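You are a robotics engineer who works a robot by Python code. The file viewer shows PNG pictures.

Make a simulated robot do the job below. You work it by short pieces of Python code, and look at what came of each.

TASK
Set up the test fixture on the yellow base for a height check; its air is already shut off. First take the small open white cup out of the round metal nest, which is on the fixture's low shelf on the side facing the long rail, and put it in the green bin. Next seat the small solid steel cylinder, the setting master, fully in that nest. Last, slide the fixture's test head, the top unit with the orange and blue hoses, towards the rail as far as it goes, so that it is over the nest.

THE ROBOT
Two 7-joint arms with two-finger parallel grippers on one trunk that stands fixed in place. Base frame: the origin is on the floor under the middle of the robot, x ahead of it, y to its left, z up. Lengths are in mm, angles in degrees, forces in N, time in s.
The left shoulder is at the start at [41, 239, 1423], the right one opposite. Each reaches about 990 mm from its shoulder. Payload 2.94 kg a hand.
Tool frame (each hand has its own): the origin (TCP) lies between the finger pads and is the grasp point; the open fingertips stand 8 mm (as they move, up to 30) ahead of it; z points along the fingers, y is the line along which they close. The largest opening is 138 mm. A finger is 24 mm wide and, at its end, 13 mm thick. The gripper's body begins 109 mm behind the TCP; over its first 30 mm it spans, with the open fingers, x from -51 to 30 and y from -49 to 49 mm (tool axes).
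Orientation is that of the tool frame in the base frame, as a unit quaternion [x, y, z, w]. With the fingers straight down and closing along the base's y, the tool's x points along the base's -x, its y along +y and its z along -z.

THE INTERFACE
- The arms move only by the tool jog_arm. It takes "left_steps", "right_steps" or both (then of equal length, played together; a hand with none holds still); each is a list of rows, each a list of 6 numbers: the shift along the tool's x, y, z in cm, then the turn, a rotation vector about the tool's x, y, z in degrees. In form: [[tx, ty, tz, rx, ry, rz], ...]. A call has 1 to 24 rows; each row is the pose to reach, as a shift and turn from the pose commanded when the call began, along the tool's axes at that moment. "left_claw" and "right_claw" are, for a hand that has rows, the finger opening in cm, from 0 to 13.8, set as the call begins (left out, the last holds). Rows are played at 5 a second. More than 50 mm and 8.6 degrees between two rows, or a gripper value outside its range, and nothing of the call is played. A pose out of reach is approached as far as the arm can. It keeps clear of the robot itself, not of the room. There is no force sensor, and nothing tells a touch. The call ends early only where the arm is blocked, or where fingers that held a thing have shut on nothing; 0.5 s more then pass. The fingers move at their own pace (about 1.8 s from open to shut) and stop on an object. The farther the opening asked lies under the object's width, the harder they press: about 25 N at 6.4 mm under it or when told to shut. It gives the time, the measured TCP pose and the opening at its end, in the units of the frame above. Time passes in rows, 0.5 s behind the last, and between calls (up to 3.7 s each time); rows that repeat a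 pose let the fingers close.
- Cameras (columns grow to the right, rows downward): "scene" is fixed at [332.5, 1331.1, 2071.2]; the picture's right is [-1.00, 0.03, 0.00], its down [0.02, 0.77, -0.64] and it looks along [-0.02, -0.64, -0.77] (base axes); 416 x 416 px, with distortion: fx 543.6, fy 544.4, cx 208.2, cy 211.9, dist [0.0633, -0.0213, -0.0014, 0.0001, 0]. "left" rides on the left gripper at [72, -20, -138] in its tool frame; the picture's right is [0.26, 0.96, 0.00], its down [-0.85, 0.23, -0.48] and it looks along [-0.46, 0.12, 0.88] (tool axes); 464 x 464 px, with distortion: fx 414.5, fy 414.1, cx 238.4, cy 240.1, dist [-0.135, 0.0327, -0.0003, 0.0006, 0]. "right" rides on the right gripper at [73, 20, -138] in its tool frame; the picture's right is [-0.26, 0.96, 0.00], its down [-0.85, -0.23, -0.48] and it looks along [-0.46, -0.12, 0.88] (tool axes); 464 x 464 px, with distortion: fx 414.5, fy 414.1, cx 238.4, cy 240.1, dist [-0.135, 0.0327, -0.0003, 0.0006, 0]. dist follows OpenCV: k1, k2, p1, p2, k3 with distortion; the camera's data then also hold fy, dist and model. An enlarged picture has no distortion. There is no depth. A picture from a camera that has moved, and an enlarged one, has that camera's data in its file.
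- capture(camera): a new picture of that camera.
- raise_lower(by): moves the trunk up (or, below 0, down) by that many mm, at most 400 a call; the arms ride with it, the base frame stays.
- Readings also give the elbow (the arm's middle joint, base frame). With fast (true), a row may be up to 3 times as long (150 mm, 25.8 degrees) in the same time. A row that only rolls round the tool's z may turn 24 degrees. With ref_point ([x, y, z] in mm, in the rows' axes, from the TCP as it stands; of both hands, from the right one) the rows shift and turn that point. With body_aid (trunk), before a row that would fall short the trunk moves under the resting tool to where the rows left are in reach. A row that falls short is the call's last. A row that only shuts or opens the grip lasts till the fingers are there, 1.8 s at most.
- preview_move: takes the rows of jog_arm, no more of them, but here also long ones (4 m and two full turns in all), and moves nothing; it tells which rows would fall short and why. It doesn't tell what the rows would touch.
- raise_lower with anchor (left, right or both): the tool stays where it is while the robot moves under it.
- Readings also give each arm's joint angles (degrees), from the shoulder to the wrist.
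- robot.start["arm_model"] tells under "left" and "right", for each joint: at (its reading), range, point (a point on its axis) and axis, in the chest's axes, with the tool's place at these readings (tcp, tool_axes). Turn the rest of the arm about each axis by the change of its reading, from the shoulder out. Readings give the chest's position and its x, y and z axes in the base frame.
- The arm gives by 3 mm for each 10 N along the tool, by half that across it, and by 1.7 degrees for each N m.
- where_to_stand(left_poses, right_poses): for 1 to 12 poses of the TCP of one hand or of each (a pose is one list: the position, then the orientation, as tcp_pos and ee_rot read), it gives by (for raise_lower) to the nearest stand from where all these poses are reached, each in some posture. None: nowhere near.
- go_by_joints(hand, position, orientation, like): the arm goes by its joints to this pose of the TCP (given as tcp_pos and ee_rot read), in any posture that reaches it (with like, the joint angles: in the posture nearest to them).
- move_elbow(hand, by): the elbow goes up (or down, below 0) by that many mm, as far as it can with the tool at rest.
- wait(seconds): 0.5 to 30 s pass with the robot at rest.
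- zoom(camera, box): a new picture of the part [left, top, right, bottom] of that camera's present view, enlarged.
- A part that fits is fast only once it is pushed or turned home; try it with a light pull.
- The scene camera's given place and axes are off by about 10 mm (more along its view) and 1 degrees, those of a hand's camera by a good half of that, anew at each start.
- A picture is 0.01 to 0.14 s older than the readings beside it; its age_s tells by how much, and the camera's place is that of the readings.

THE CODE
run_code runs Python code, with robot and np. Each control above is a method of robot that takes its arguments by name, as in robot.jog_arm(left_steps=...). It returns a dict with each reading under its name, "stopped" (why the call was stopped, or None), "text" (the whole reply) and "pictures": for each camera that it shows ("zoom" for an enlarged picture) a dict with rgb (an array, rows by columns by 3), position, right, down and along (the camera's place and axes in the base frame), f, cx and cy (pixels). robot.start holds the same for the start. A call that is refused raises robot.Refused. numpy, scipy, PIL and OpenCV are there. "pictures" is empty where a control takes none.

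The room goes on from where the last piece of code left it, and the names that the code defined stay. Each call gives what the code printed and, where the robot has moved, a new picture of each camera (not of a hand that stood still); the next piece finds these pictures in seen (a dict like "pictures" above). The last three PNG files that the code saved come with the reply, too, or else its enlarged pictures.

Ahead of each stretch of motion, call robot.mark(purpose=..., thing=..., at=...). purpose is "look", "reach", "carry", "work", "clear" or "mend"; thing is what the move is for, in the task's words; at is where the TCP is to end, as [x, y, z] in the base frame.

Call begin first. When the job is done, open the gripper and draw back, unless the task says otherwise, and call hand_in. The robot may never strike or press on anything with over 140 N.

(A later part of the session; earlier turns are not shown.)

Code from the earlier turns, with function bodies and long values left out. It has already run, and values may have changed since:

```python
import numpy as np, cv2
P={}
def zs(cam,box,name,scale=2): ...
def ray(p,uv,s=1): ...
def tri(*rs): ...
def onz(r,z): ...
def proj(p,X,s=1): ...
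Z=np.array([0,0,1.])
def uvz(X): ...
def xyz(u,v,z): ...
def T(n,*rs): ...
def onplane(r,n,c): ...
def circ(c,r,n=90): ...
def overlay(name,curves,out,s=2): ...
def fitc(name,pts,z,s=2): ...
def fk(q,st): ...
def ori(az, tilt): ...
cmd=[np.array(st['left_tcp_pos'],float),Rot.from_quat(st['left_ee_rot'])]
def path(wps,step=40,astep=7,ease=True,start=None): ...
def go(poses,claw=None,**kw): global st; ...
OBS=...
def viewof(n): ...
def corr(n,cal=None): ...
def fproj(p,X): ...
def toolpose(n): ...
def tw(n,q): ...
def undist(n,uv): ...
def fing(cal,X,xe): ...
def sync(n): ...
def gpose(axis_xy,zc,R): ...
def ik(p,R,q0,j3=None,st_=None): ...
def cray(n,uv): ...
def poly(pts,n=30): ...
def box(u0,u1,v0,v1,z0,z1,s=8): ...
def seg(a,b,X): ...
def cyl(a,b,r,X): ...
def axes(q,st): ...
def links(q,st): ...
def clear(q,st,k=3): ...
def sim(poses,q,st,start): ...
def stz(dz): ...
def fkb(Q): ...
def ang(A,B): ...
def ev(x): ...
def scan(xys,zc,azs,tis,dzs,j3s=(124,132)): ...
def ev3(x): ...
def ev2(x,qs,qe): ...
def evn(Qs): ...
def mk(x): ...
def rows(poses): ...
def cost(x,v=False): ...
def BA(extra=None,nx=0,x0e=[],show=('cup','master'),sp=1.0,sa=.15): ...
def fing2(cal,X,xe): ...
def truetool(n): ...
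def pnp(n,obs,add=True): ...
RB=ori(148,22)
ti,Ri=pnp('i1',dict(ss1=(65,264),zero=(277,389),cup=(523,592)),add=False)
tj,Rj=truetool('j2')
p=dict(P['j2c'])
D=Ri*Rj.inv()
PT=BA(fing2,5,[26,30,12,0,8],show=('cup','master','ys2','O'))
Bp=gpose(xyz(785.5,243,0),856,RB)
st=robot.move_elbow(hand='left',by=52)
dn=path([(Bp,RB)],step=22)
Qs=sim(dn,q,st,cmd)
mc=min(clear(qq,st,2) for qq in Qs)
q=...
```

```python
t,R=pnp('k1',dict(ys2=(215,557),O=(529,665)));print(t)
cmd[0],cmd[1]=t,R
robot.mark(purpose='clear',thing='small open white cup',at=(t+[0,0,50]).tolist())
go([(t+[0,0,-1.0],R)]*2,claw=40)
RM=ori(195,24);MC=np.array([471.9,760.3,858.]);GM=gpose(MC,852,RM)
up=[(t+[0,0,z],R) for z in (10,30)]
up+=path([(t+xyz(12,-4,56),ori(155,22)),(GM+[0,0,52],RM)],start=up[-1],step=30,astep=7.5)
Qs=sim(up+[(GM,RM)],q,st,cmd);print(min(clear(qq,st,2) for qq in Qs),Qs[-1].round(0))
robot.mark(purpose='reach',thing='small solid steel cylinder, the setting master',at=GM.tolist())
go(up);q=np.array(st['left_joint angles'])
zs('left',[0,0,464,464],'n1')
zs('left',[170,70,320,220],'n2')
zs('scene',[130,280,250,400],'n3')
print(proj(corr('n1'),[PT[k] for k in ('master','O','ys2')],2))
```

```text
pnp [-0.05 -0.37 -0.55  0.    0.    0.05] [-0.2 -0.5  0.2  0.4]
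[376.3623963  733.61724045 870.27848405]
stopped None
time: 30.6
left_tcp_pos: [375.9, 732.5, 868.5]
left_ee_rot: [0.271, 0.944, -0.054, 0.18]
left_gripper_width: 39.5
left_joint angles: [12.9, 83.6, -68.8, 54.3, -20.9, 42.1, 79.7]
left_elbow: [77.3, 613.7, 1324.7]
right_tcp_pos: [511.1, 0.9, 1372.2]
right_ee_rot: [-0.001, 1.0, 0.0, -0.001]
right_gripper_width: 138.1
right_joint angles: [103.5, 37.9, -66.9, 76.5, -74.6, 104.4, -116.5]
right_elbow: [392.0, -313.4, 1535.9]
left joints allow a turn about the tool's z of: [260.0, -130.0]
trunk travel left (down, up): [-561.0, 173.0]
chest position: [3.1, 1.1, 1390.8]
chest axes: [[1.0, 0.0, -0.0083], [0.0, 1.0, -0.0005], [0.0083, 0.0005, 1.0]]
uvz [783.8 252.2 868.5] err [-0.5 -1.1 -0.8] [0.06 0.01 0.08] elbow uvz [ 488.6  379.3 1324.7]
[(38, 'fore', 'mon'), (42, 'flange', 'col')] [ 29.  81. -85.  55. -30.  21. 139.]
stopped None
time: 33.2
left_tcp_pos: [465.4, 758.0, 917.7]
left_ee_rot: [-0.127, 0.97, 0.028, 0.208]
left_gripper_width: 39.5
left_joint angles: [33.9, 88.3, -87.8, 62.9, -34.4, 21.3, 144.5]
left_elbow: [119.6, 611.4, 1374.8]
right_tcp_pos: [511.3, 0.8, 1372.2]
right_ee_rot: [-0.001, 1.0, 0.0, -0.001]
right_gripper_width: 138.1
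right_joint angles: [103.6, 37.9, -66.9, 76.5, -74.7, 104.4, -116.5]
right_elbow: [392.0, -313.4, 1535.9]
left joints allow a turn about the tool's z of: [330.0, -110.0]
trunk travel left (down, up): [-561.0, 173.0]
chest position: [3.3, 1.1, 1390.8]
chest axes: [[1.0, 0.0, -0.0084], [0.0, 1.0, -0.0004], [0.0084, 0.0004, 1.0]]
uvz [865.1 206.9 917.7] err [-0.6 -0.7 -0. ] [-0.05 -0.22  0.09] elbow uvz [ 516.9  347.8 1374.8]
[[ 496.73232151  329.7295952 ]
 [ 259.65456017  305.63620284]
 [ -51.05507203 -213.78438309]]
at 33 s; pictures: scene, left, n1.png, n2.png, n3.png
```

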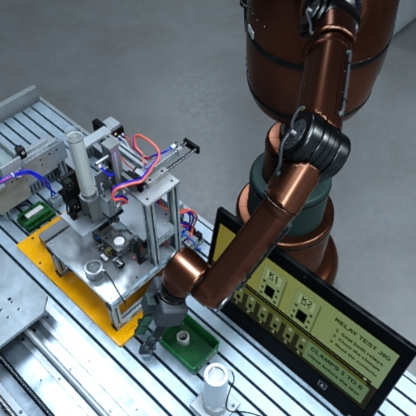

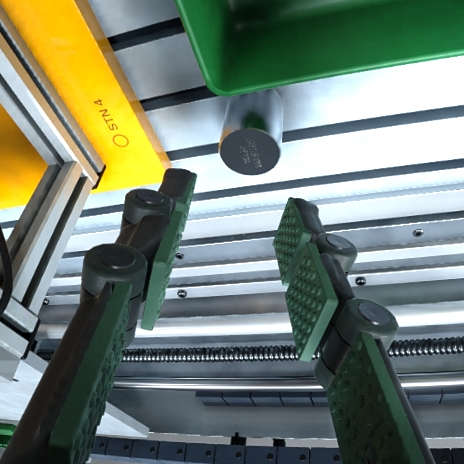

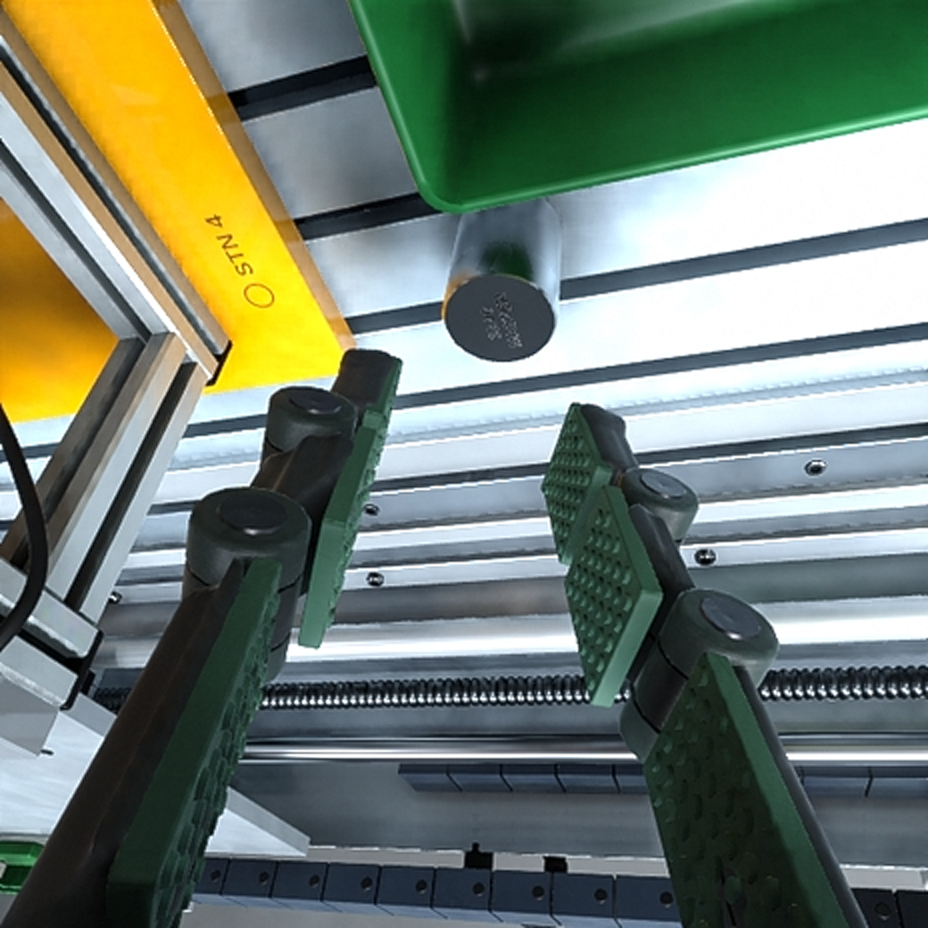

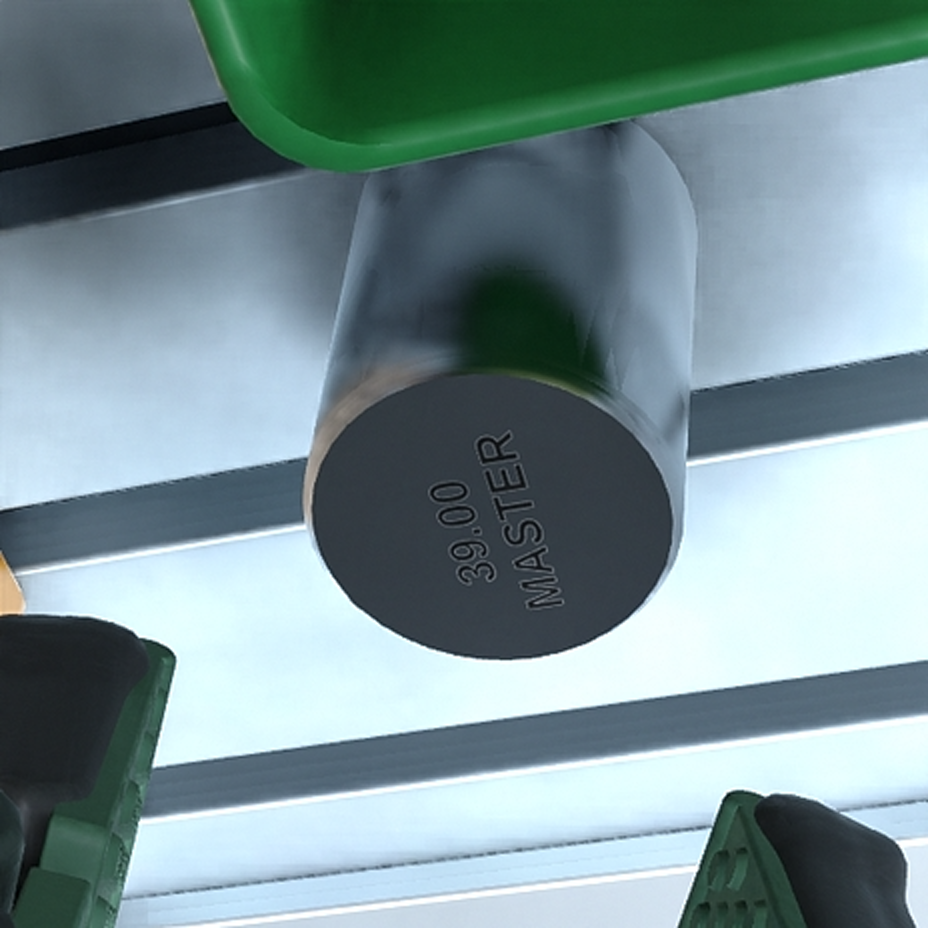

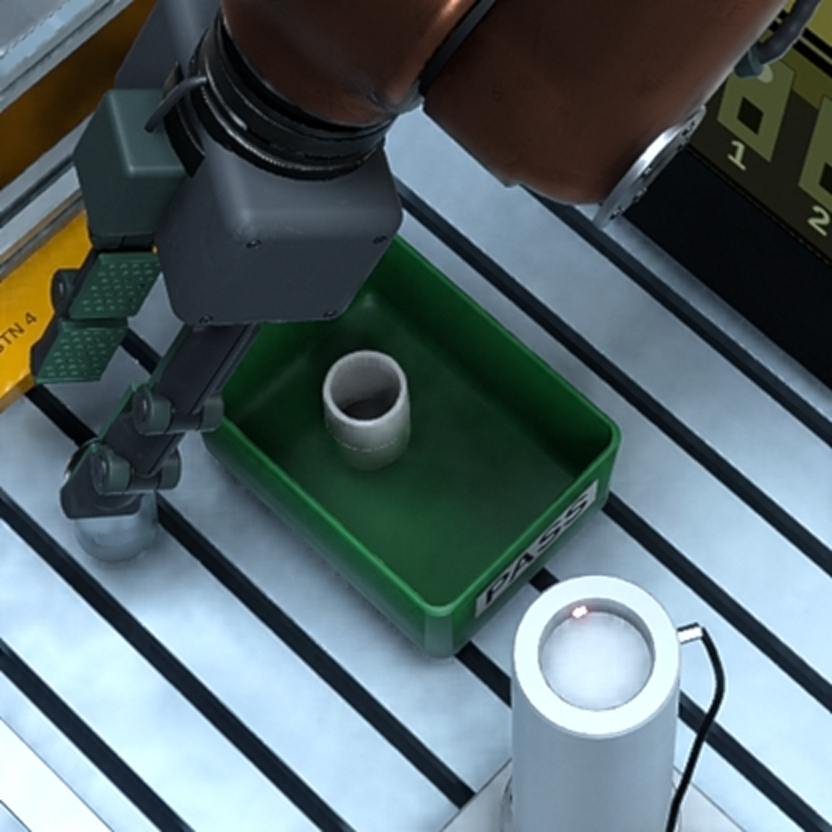

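```python
def ccen(n,pts,z):
    c=fitc(corr(n),pts,z)[0];print(n,c);return tuple(proj(corr(n),[c[0],c[1],z],2)[0])
OBS['master']=[('m1',401,343),('l1',802,372),('j3',*ccen('j3',[(243,655),(480,487),(690,620),(460,792)],858)),('n2',*ccen('n2',[(313,505),(480,374),(673,525),(505,659)],858))]
OBS['O'].append(('n1',259,296))
PT=BA(fing2,5,[26,30,12,0,8],show=('cup','master','ys2','O'))
cmd[0],cmd[1]=truetool('n1');print(cmd[0])
GM=gpose(PT['master'],PT['master'][2]-6,RM);print(GM)
robot.mark(purpose='reach',thing='small solid steel cylinder, the setting master',at=GM.tolist())
go(path([(GM,RM)],step=20),claw=46);q=np.array(st['left_joint angles']);print(clear(q,st))
zs('left',[0,0,464,464],'o1')
zs('left',[160,110,320,270],'o2')
```

```text
j3 [471.73 760.26  14.14]
n2 [468.12 759.58  14.22]
rms 0.74 max 6.7 scene [ -1.29   3.09 -15.67  -0.31  -0.15  -0.27] hand [ 0.47 -0.34  2.37  0.19  0.47  0.25] sd [0.43 0.61 1.02 0.12 0.13 0.11] xe [29.32 33.17 12.06  1.11  7.96]
[-0.23 -0.15  0.22  0.02  0.05  0.02]
[-0.66 -0.86 -0.57 -0.04 -0.03  0.05]
[ 0.11  0.06  0.14 -0.02 -0.01 -0.02]
[ 0.69 -0.2   0.14 -0.04 -0.03 -0.04]
[ 0.68  0.07 -0.25 -0.02  0.13 -0.05]
[-0.93 -0.25  0.1   0.04 -0.13  0.  ]
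[-0.14  1.11  0.21  0.08 -0.06  0.08]
[ 0.   -0.54 -0.79  0.01  0.01 -0.16]
[-0.33 -0.55 -0.18  0.03 -0.03  0.06]
[-0.7   1.47  0.94 -0.12 -0.01 -0.  ]
cup [ 589.1  616.  1024.5] [ 852.2   19.  1024.5] [0.8 0.8 1.2]
master [471.  760.3 857.9] [870.6 204.6 857.9] [0.8 0.7 1.2]
ys2 [435.6 617.1 830.9] [744.3 128.3 830.9] [1.  1.  1.5]
O [524.1 703.  831.1] [867.7 126.6 831.1] [1.  0.7 1.4]
[465.27322664 756.82280257 917.88276905]
[465.10097959 758.69610683 865.58752583]
stopped None
time: 34.7
left_tcp_pos: [465.3, 759.4, 864.4]
left_ee_rot: [-0.127, 0.97, 0.025, 0.207]
left_gripper_width: 45.4
left_joint angles: [28.9, 81.0, -84.4, 55.1, -29.6, 21.0, 137.8]
left_elbow: [131.7, 602.1, 1325.3]
right_tcp_pos: [511.1, 0.8, 1372.2]
right_ee_rot: [0.0, 1.0, 0.0, -0.001]
right_gripper_width: 138.1
right_joint angles: [103.5, 37.9, -66.9, 76.5, -74.6, 104.4, -116.5]
right_elbow: [392.0, -313.4, 1535.9]
left joints allow a turn about the tool's z of: [320.0, -110.0]
trunk travel left (down, up): [-561.0, 173.0]
chest position: [3.1, 1.1, 1390.8]
chest axes: [[1.0, 0.0, -0.0083], [0.0, 1.0, -0.0005], [0.0083, 0.0005, 1.0]]
uvz [866.  208.  864.4] err [ 0.2  0.7 -1.2] [ 0.27 -0.06  0.02] elbow uvz [ 518.9  332.6 1325.3]
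[(50, 'fore', 'mon'), (69, 'cam', 'mon'), (77, 'wrist', 'col')]
at 35 s; pictures: scene, left, o1.png, o2.png
```

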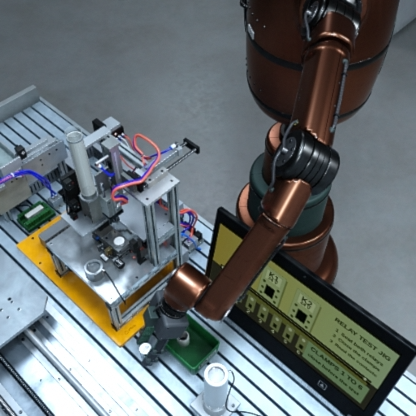

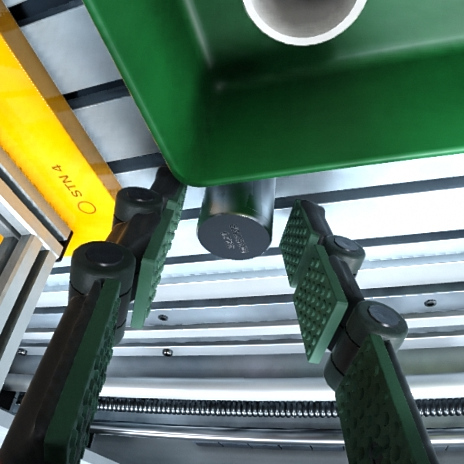

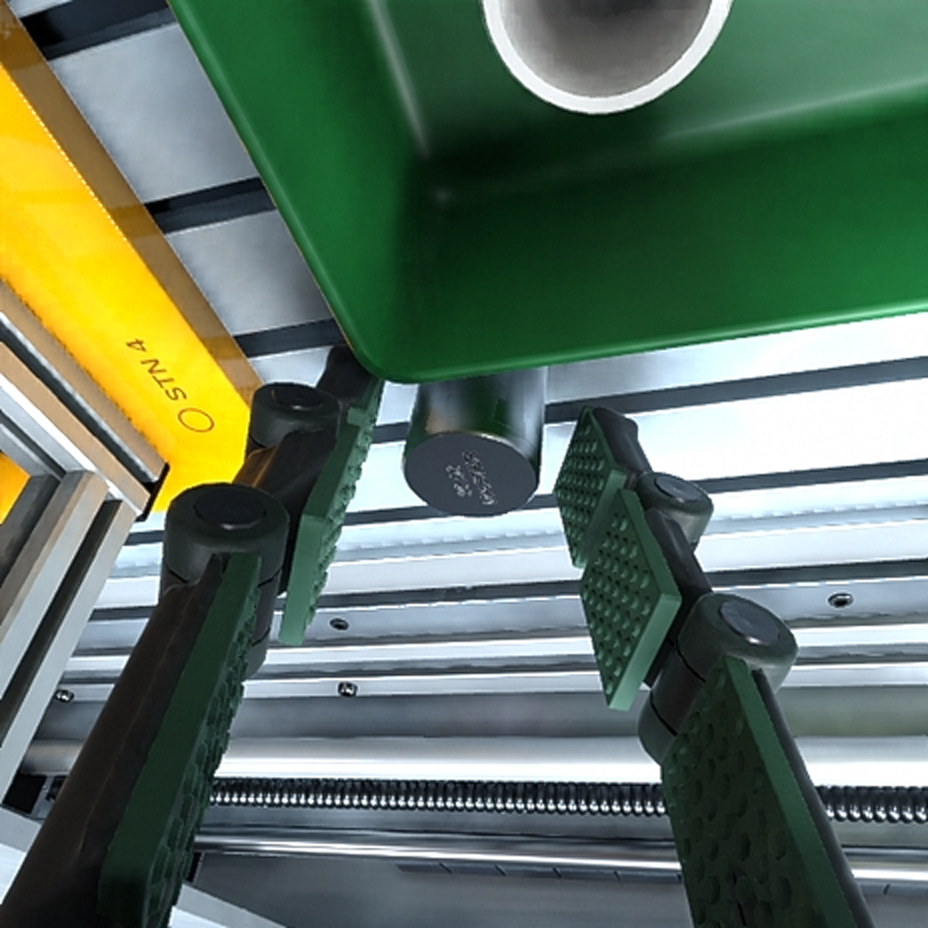

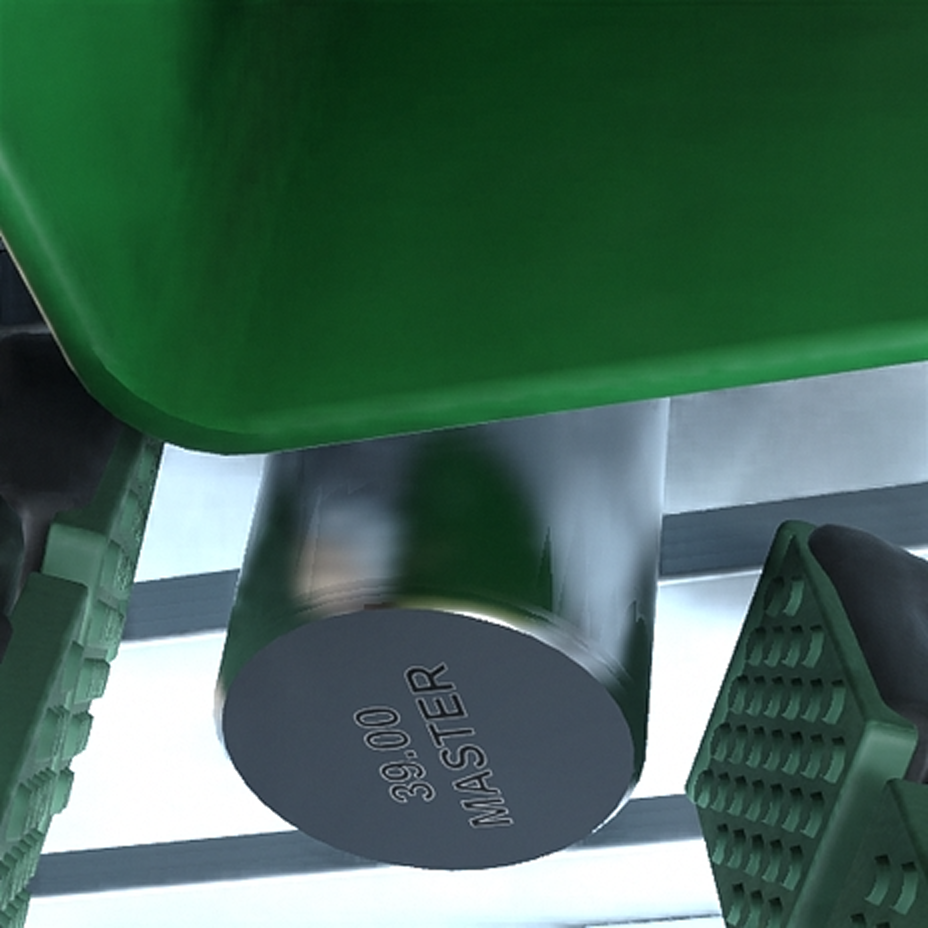

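```python
t,R=pnp('o1',dict(O=(196,419),master=(471,472)),add=False);print(t,R.inv().apply(PT['master']-[0,0,6]-t))
go([(cmd[0],cmd[1])],claw=21)
zs('left',[160,110,320,270],'o3')
cmd[0],cmd[1]=t,R;Rgrip=R
NEST=np.array([589.1,615.9,997.7]);RN2=ori(119,24)
H=gpose(NEST,1041,RN2)
car=[(t+[0,0,z],R) for z in (8,28,58)]
car+=path([(xyz(866,200,1010),ori(160,24)),(xyz(860,130,1068),ori(132,24)),(H+xyz(0,35,16),RN2),(H,RN2)],start=car[-1],step=36,astep=7.5)
Qs=sim(car,q,st,cmd);mc=min(clear(qq,st,2) for qq in Qs);print(len(car),mc,Qs[-1].round(0))
if 26<st['left_gripper_width']<32 and mc[0][0]>20:
    robot.mark(purpose='carry',thing='small solid steel cylinder, the setting master',at=gpose(NEST,1023,RN2).tolist())
    go(car);q=np.array(st['left_joint angles'])
    zs('left',[60,40,340,320],'p1')
    zs('left',[160,110,320,270],'p2')
    zs('left',[170,80,320,230],'p3')
```

```text
pnp [-0.32  1.17  0.51  0.01  0.02  0.14] [ 0.5 -1.2 -0.5  1.2]
[465.54518411 759.38273165 865.50265384] [ 0.49755621 -0.5365786  14.67686856]
stopped None
time: 35.7
left_tcp_pos: [464.6, 758.3, 864.8]
left_ee_rot: [-0.127, 0.97, 0.024, 0.206]
left_gripper_width: 29.9
left_joint angles: [28.9, 81.0, -84.4, 55.0, -29.5, 21.2, 137.8]
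left_elbow: [131.7, 602.1, 1325.3]
right_tcp_pos: [511.0, 0.6, 1372.2]
right_ee_rot: [-0.001, 1.0, 0.0, -0.001]
right_gripper_width: 138.1
right_joint angles: [103.5, 37.9, -66.9, 76.5, -74.6, 104.4, -116.5]
right_elbow: [392.0, -313.4, 1535.9]
left joints allow a turn about the tool's z of: [320.0, -110.0]
trunk travel left (down, up): [-561.0, 173.0]
chest position: [3.0, 0.8, 1390.8]
chest axes: [[1.0, 0.0, -0.0082], [0.0, 1.0, -0.0002], [0.0082, 0.0002, 1.0]]
uvz [864.7 207.7 864.8] err [-0.5 -0.4 -0.8] [0.36 0.06 0.  ] elbow uvz [ 518.9  332.6 1325.3]
16 [(29, 'flange', 'headf'), (31, 'flange', 'hose')] [ 54.  75. -78.  38. -44.  73.  82.]
stopped None
time: 39.5
left_tcp_pos: [584.3, 622.1, 1054.5]
left_ee_rot: [0.498, 0.842, -0.105, 0.18]
left_gripper_width: 29.9
left_joint angles: [53.0, 75.4, -75.9, 38.3, -45.3, 73.2, 81.7]
left_elbow: [224.2, 572.2, 1365.1]
right_tcp_pos: [511.5, 0.9, 1372.1]
right_ee_rot: [-0.001, 1.0, 0.0, -0.001]
right_gripper_width: 138.1
right_joint angles: [103.5, 37.9, -66.9, 76.5, -74.7, 104.4, -116.5]
right_elbow: [392.0, -313.4, 1535.9]
left joints allow a turn about the tool's z of: [250.0, -90.0]
trunk travel left (down, up): [-561.0, 173.0]
chest position: [3.5, 1.2, 1390.8]
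chest axes: [[1.0, 0.0, -0.0086], [0.0, 1.0, -0.0005], [0.0086, 0.0005, 1.0]]
uvz [ 853.1   26.7 1054.5] err [-1.8  0.9 -0.2] [-0.06 -0.05  0.22] elbow uvz [ 563.1  246.1 1365.1]
at 39 s; pictures: scene, left, p1.png, p2.png, p3.png
```

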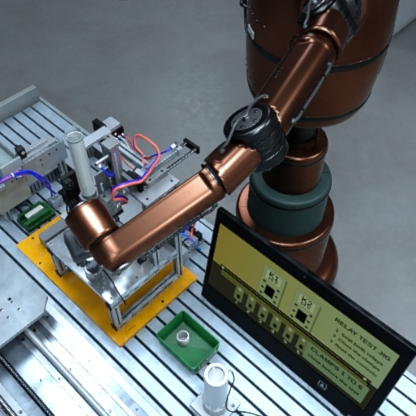

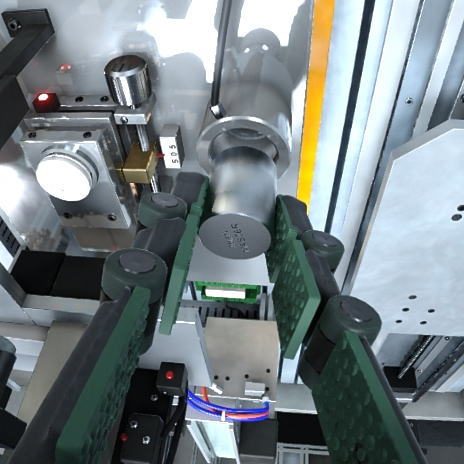

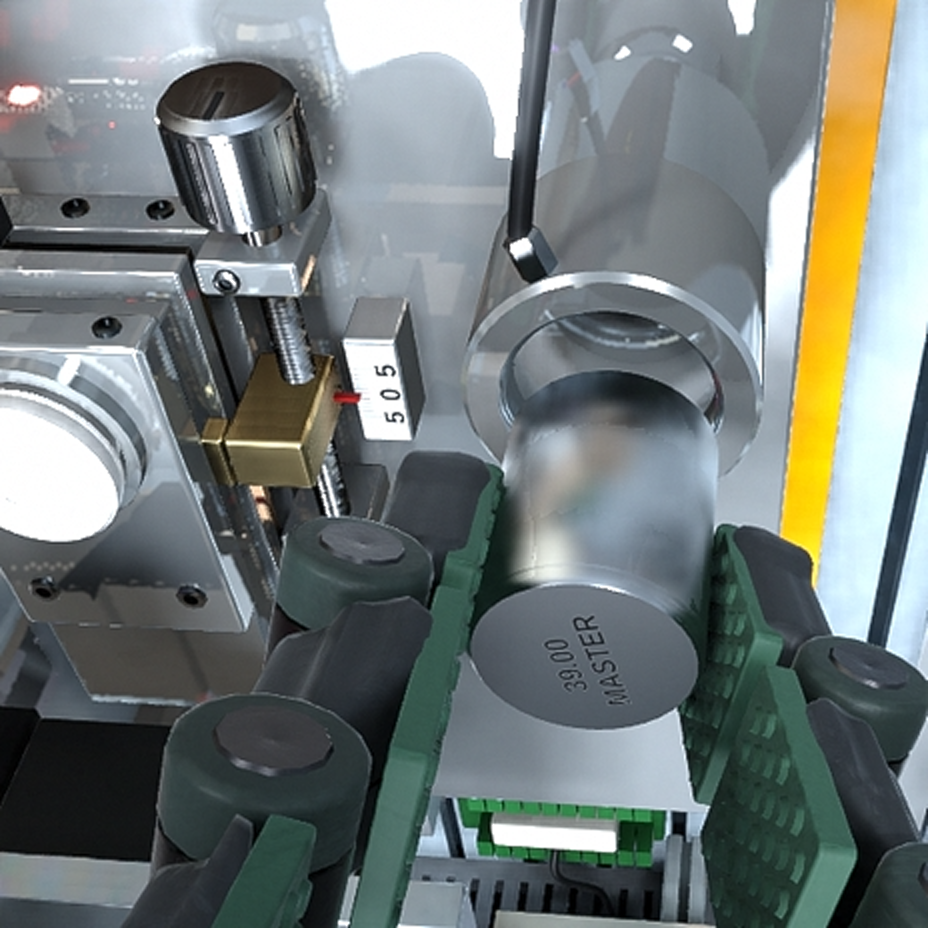

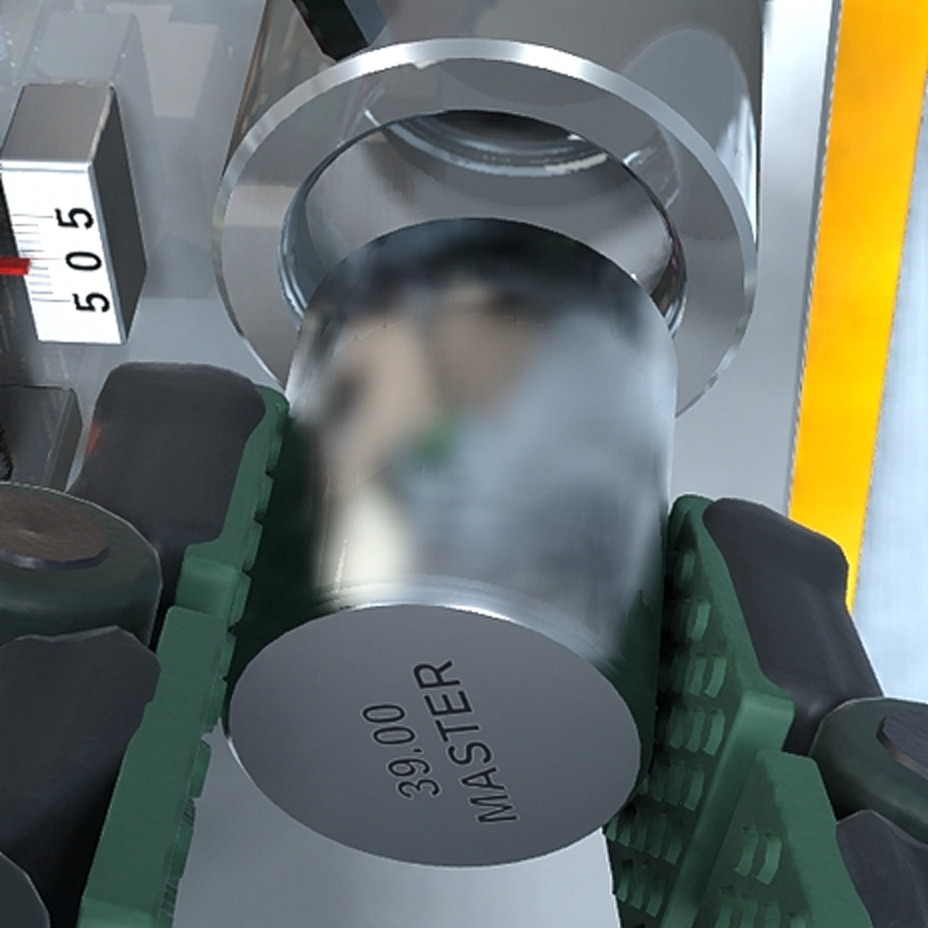

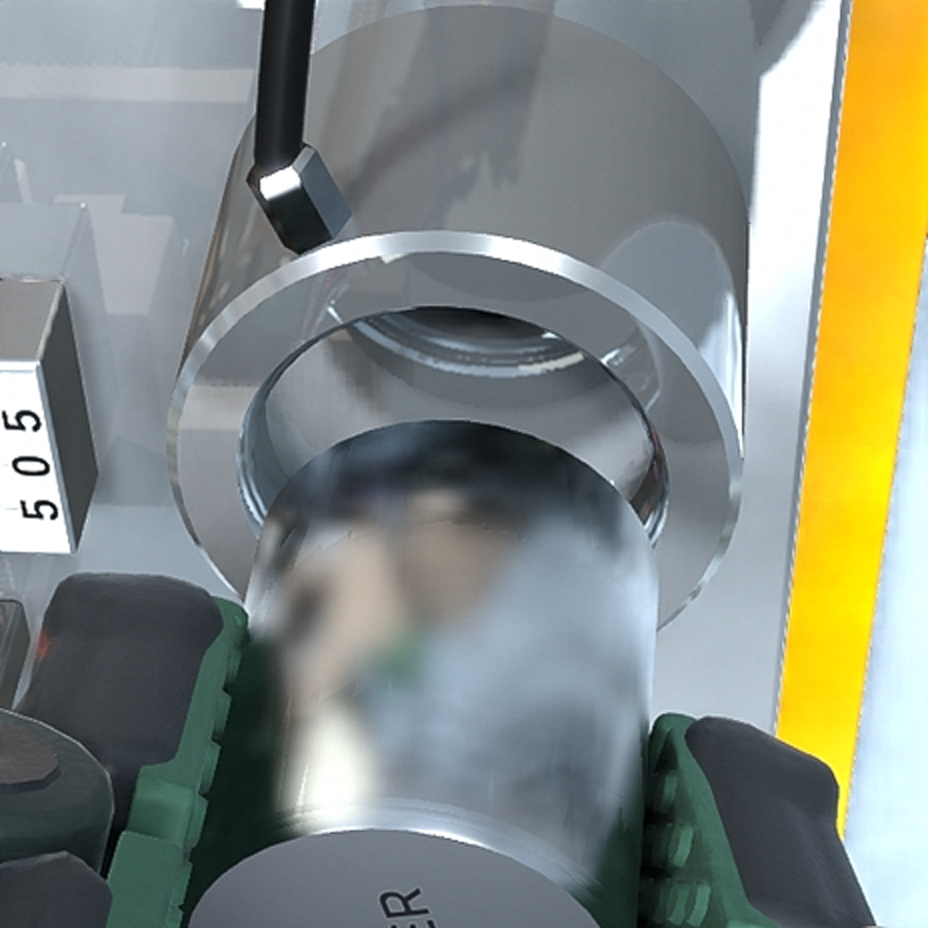

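```python
tg,Rg=truetool('o1')
t,R=pnp('p1',dict(ss1=(226,281),ss2=(107,327),zero=(389,393)))
print(t,np.degrees((RN2.inv()*R).as_rotvec()))
mt=t+R.apply(Rg.inv().apply(PT['master']-tg));ax=R.apply(Rg.inv().apply(Z));print('master top by grasp',mt,ax)
print('o2',fitc(corr('o2'),[(223,712),(400,607),(636,765),(460,870)],PT['master'][2]))
for z in (mt[2]-1,mt[2],mt[2]+1):
    print(round(z,1),'top',fitc(corr('p2'),[(229,708),(405,603),(642,760),(465,866)],z),'bot',fitc(corr('p3'),[(272,497),(320,454),(380,429),(450,420),(520,431),(590,466),(640,521)],z-38))
for z in (997,998,999):
    print(z,'bore',fitc(corr('p3'),[(237,455),(262,382),(340,322),(445,306),(550,330),(630,391),(670,480),(655,545),(258,522)],z),'outer',fitc(corr('p3'),[(167,440),(225,308),(320,247),(440,231),(560,252),(680,331),(743,470)],z-1))
print(fitc(corr('c2'),[(281,425),(400,527),(565,395),(440,293),(330,330),(520,490)],998),fitc(corr('c2'),[(236,430),(410,573),(616,390)],997))
print('nest base',fitc(corr('p3'),[(330,42),(400,13),(480,6),(560,19),(640,56),(710,120)],PT['sh1'][2]-.5),PT['sh1'])
print('g1 outer',fitc(corr('g1'),[(422,430),(480,339),(585,312),(690,351),(747,450)],997))
```

```text
pnp [ 0.86  0.71 -0.48 -0.06  0.07  0.  ] [-1.2 -0.1  0.4 -0.3  1.   0.5]
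[ 586.91816194  622.65127003 1054.93198204] [-0.17944668 -0.15988978  0.07549476]
master top by grasp [ 589.1495403   617.56831441 1047.33522327] [-0.00537717  0.00190365  0.99998373]
o2 (array([472.64, 761.12,  14.53]), np.float64(0.02))
1046.3 top (array([591.13, 615.82,  14.67]), np.float64(0.02)) bot (array([590.92, 616.34,  15.43]), np.float64(0.12))
1047.3 top (array([590.35, 616.82,  14.53]), np.float64(0.02)) bot (array([590.35, 617.07,  15.32]), np.float64(0.11))
1048.3 top (array([589.57, 617.81,  14.39]), np.float64(0.02)) bot (array([589.78, 617.79,  15.21]), np.float64(0.11))
997 bore (array([590.01, 615.47,  16.94]), np.float64(0.37)) outer (array([590.05, 615.28,  22.78]), np.float64(0.17))
998 bore (array([589.49, 616.15,  16.83]), np.float64(0.37)) outer (array([589.53, 615.95,  22.63]), np.float64(0.16))
999 bore (array([588.97, 616.83,  16.72]), np.float64(0.37)) outer (array([589.02, 616.63,  22.49]), np.float64(0.16))
(array([589.07, 616.19,  16.95]), np.float64(0.37)) (array([588.93, 616.14,  22.58]), np.float64(0.0))
nest base (array([590.  , 615.28,  23.26]), np.float64(0.1)) [489.20896213 629.19925082 967.36687462]
g1 outer (array([589.39, 615.64,  22.51]), np.float64(0.12))
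at 39 s; pictures: none, as the robot has not moved
```

```python
zs('scene',[72,236,122,286],'p4')
print(fitc(corr('m1'),[(277,355),(410,227),(526,335),(392,460)],857.9),fitc(corr('m1'),[(320,560),(420,604),(510,570),(555,490)],820))
P['p4c']=corr('p4');overlay('p4c',[circ([590.35,617,1009.3],15.3,40),circ([589.1,616.15,998],16.9,40)],'ov.png')
```

```text
(array([470.94, 760.26,  14.44]), np.float64(0.05)) (array([471.38, 759.93,  15.38]), np.float64(0.03))
at 39 s; pictures: p4.png, ov.png
```

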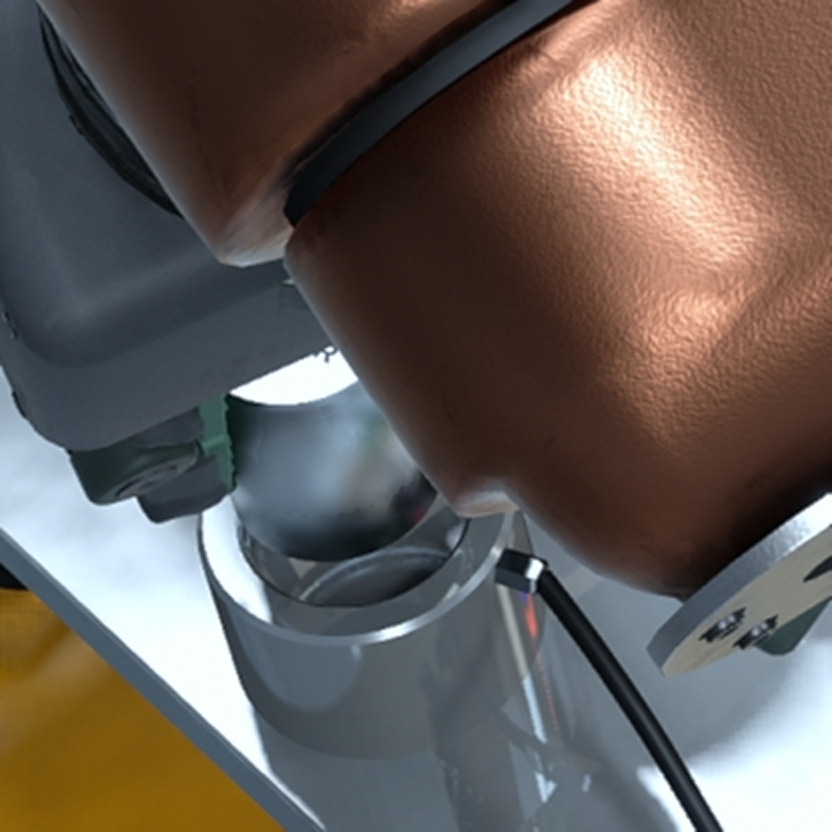

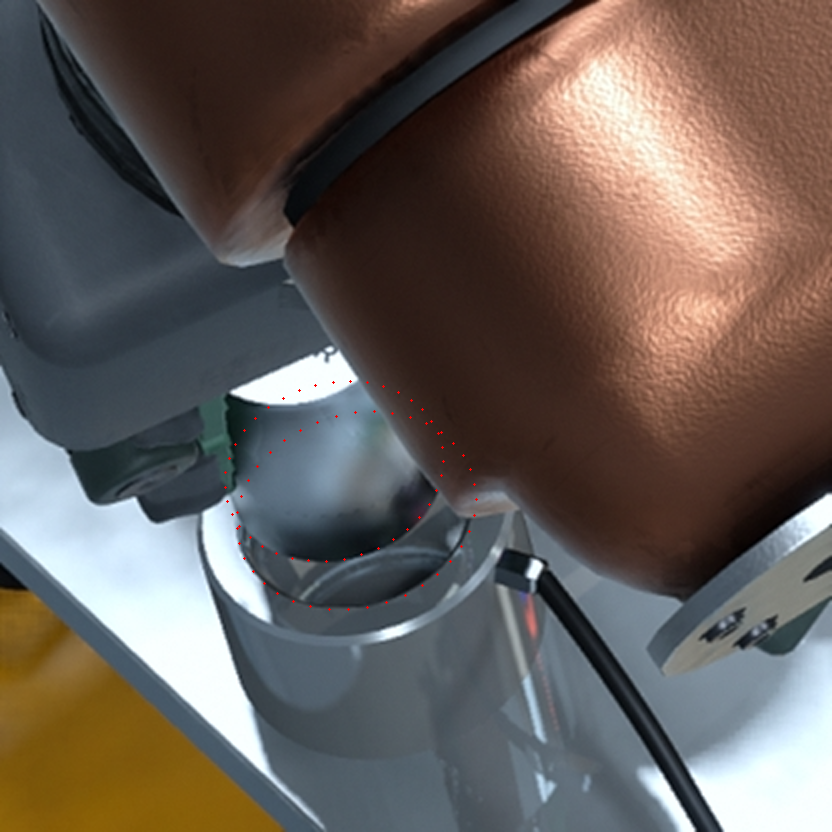

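```python
cmd[0],cmd[1]=t,R;Rin=R
robot.mark(purpose='carry',thing='small solid steel cylinder, the setting master',at=(t+[-.9,-.9,-18.5]).tolist())
go([(t+[-.7,-.7,-4],R),(t+[-.9,-.9,-7.5],R),(t+[-.9,-.9,-9],R)])
zs('left',[60,40,340,320],'q1')
zs('left',[170,80,320,230],'q3')
zs('scene',[72,236,122,286],'q4')
```

```text
stopped None
time: 40.4
left_tcp_pos: [583.5, 621.1, 1045.9]
left_ee_rot: [0.498, 0.842, -0.105, 0.18]
left_gripper_width: 29.9
left_joint angles: [52.2, 75.1, -75.8, 38.7, -45.1, 72.3, 81.6]
left_elbow: [218.3, 571.6, 1358.0]
right_tcp_pos: [511.4, 1.0, 1372.1]
right_ee_rot: [0.0, 1.0, 0.0, -0.001]
right_gripper_width: 138.1
right_joint angles: [103.5, 37.9, -66.9, 76.5, -74.6, 104.4, -116.5]
right_elbow: [392.0, -313.4, 1535.9]
left joints allow a turn about the tool's z of: [250.0, -90.0]
trunk travel left (down, up): [-561.0, 173.0]
chest position: [3.4, 1.3, 1390.8]
chest axes: [[1.0, 0.0, -0.0085], [0.0, 1.0, -0.0006], [0.0085, 0.0006, 1.0]]
uvz [ 851.8   26.6 1045.9] err [-2.5 -0.7 -0. ] [0.12 0.11 0.14] elbow uvz [ 558.5  249.8 1358. ]
at 40 s; pictures: scene, left, q1.png, q3.png, q4.png
```

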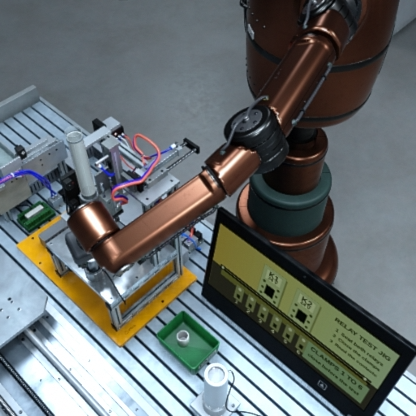

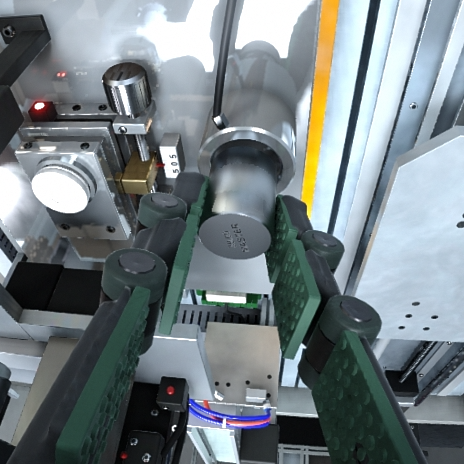

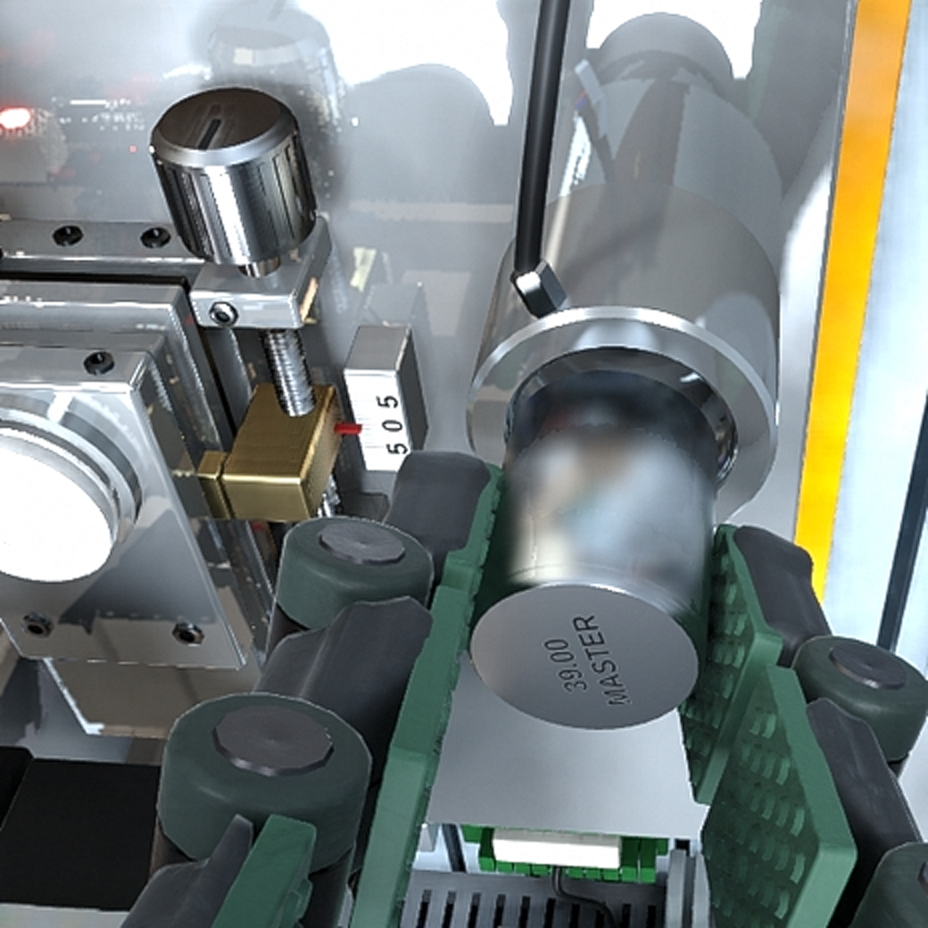

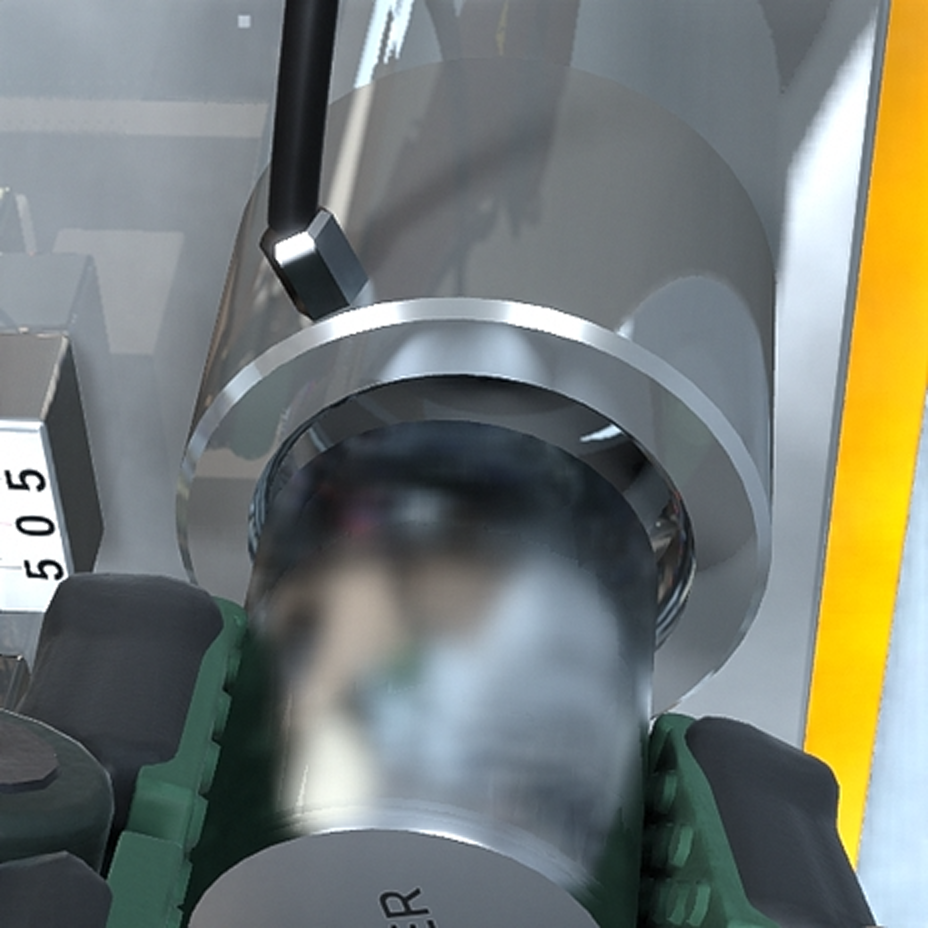

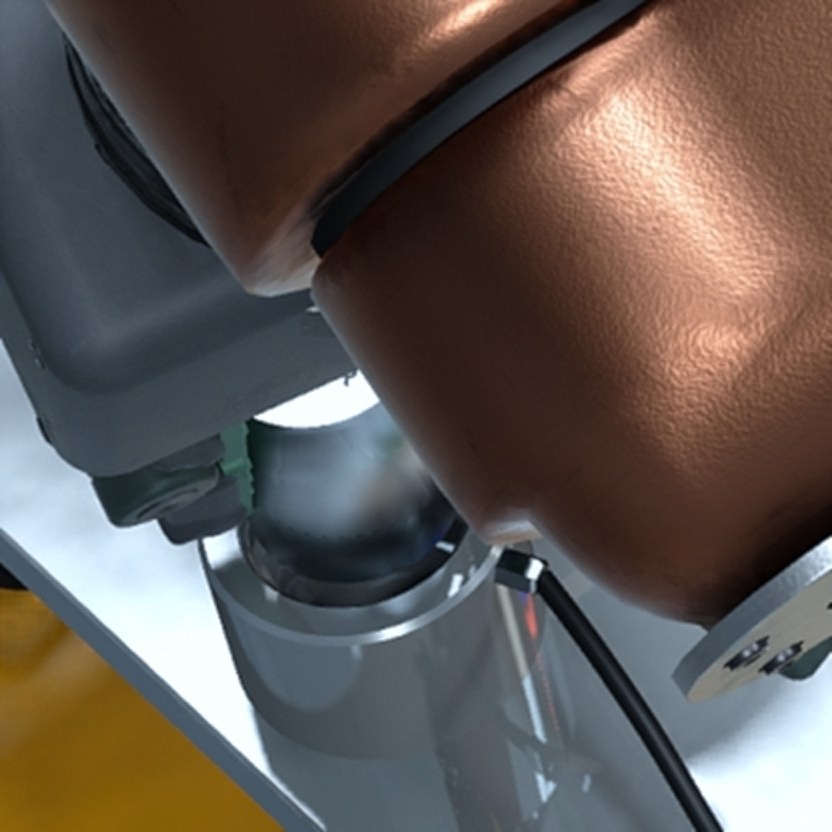

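```python
tp_,Rp_=truetool('p1')
t,R=pnp('q1',dict(ss1=(223,314),ss2=(98,363),zero=(392,425)))
print(t-tp_)
mb=t+R.apply(Rp_.inv().apply(np.array([590.35,617.0,1008.3])-tp_));print('bottom',mb)
for z in (997,998,999): print(z,fitc(corr('q3'),[(176,510),(235,378),(330,315),(460,297),(590,322),(710,408),(772,545)],z-1))
```

```text
pnp [ 0.57 -1.15  0.74  0.03  0.02  0.01] [-1.7 -0.5  1.5 -0.1  0.2  0.6]
[-0.83586547 -2.42035835 -9.01918061]
bottom [589.45749632 614.65657861 999.26742705]
997 (array([590.08, 615.12,  22.73]), np.float64(0.33))
998 (array([589.53, 615.82,  22.57]), np.float64(0.33))
999 (array([588.98, 616.52,  22.41]), np.float64(0.33))
at 40 s; pictures: none, as the robot has not moved
```

```python
c0=cmd[0].copy();tq=t
go([(c0+[0,1.2,-z],Rin) for z in (0.5,2.5,5,8,10.5)])
zs('left',[60,40,340,320],'r1')
zs('left',[170,80,320,230],'r3')
zs('scene',[72,236,122,286],'r4')
```

```text
stopped None
time: 41.7
left_tcp_pos: [584.2, 621.0, 1035.9]
left_ee_rot: [0.499, 0.841, -0.105, 0.181]
left_gripper_width: 29.9
left_joint angles: [51.4, 74.2, -75.6, 37.6, -44.7, 71.8, 80.6]
left_elbow: [227.1, 569.7, 1354.8]
right_tcp_pos: [511.5, 0.7, 1372.0]
right_ee_rot: [0.0, 1.0, 0.0, -0.001]
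right_gripper_width: 138.1
right_joint angles: [103.5, 37.9, -66.9, 76.5, -74.6, 104.4, -116.5]
right_elbow: [392.0, -313.4, 1535.9]
left joints allow a turn about the tool's z of: [250.0, -90.0]
trunk travel left (down, up): [-561.0, 173.0]
chest position: [3.5, 1.1, 1390.8]
chest axes: [[1.0, -0.0001, -0.0086], [0.0001, 1.0, -0.0004], [0.0086, 0.0004, 1.0]]
uvz [ 852.2   26.  1035.9] err [-1.8 -2.   0.5] [0.1  0.   0.31] elbow uvz [ 563.4  242.3 1354.8]
at 42 s; pictures: scene, left, r1.png, r3.png, r4.png
```

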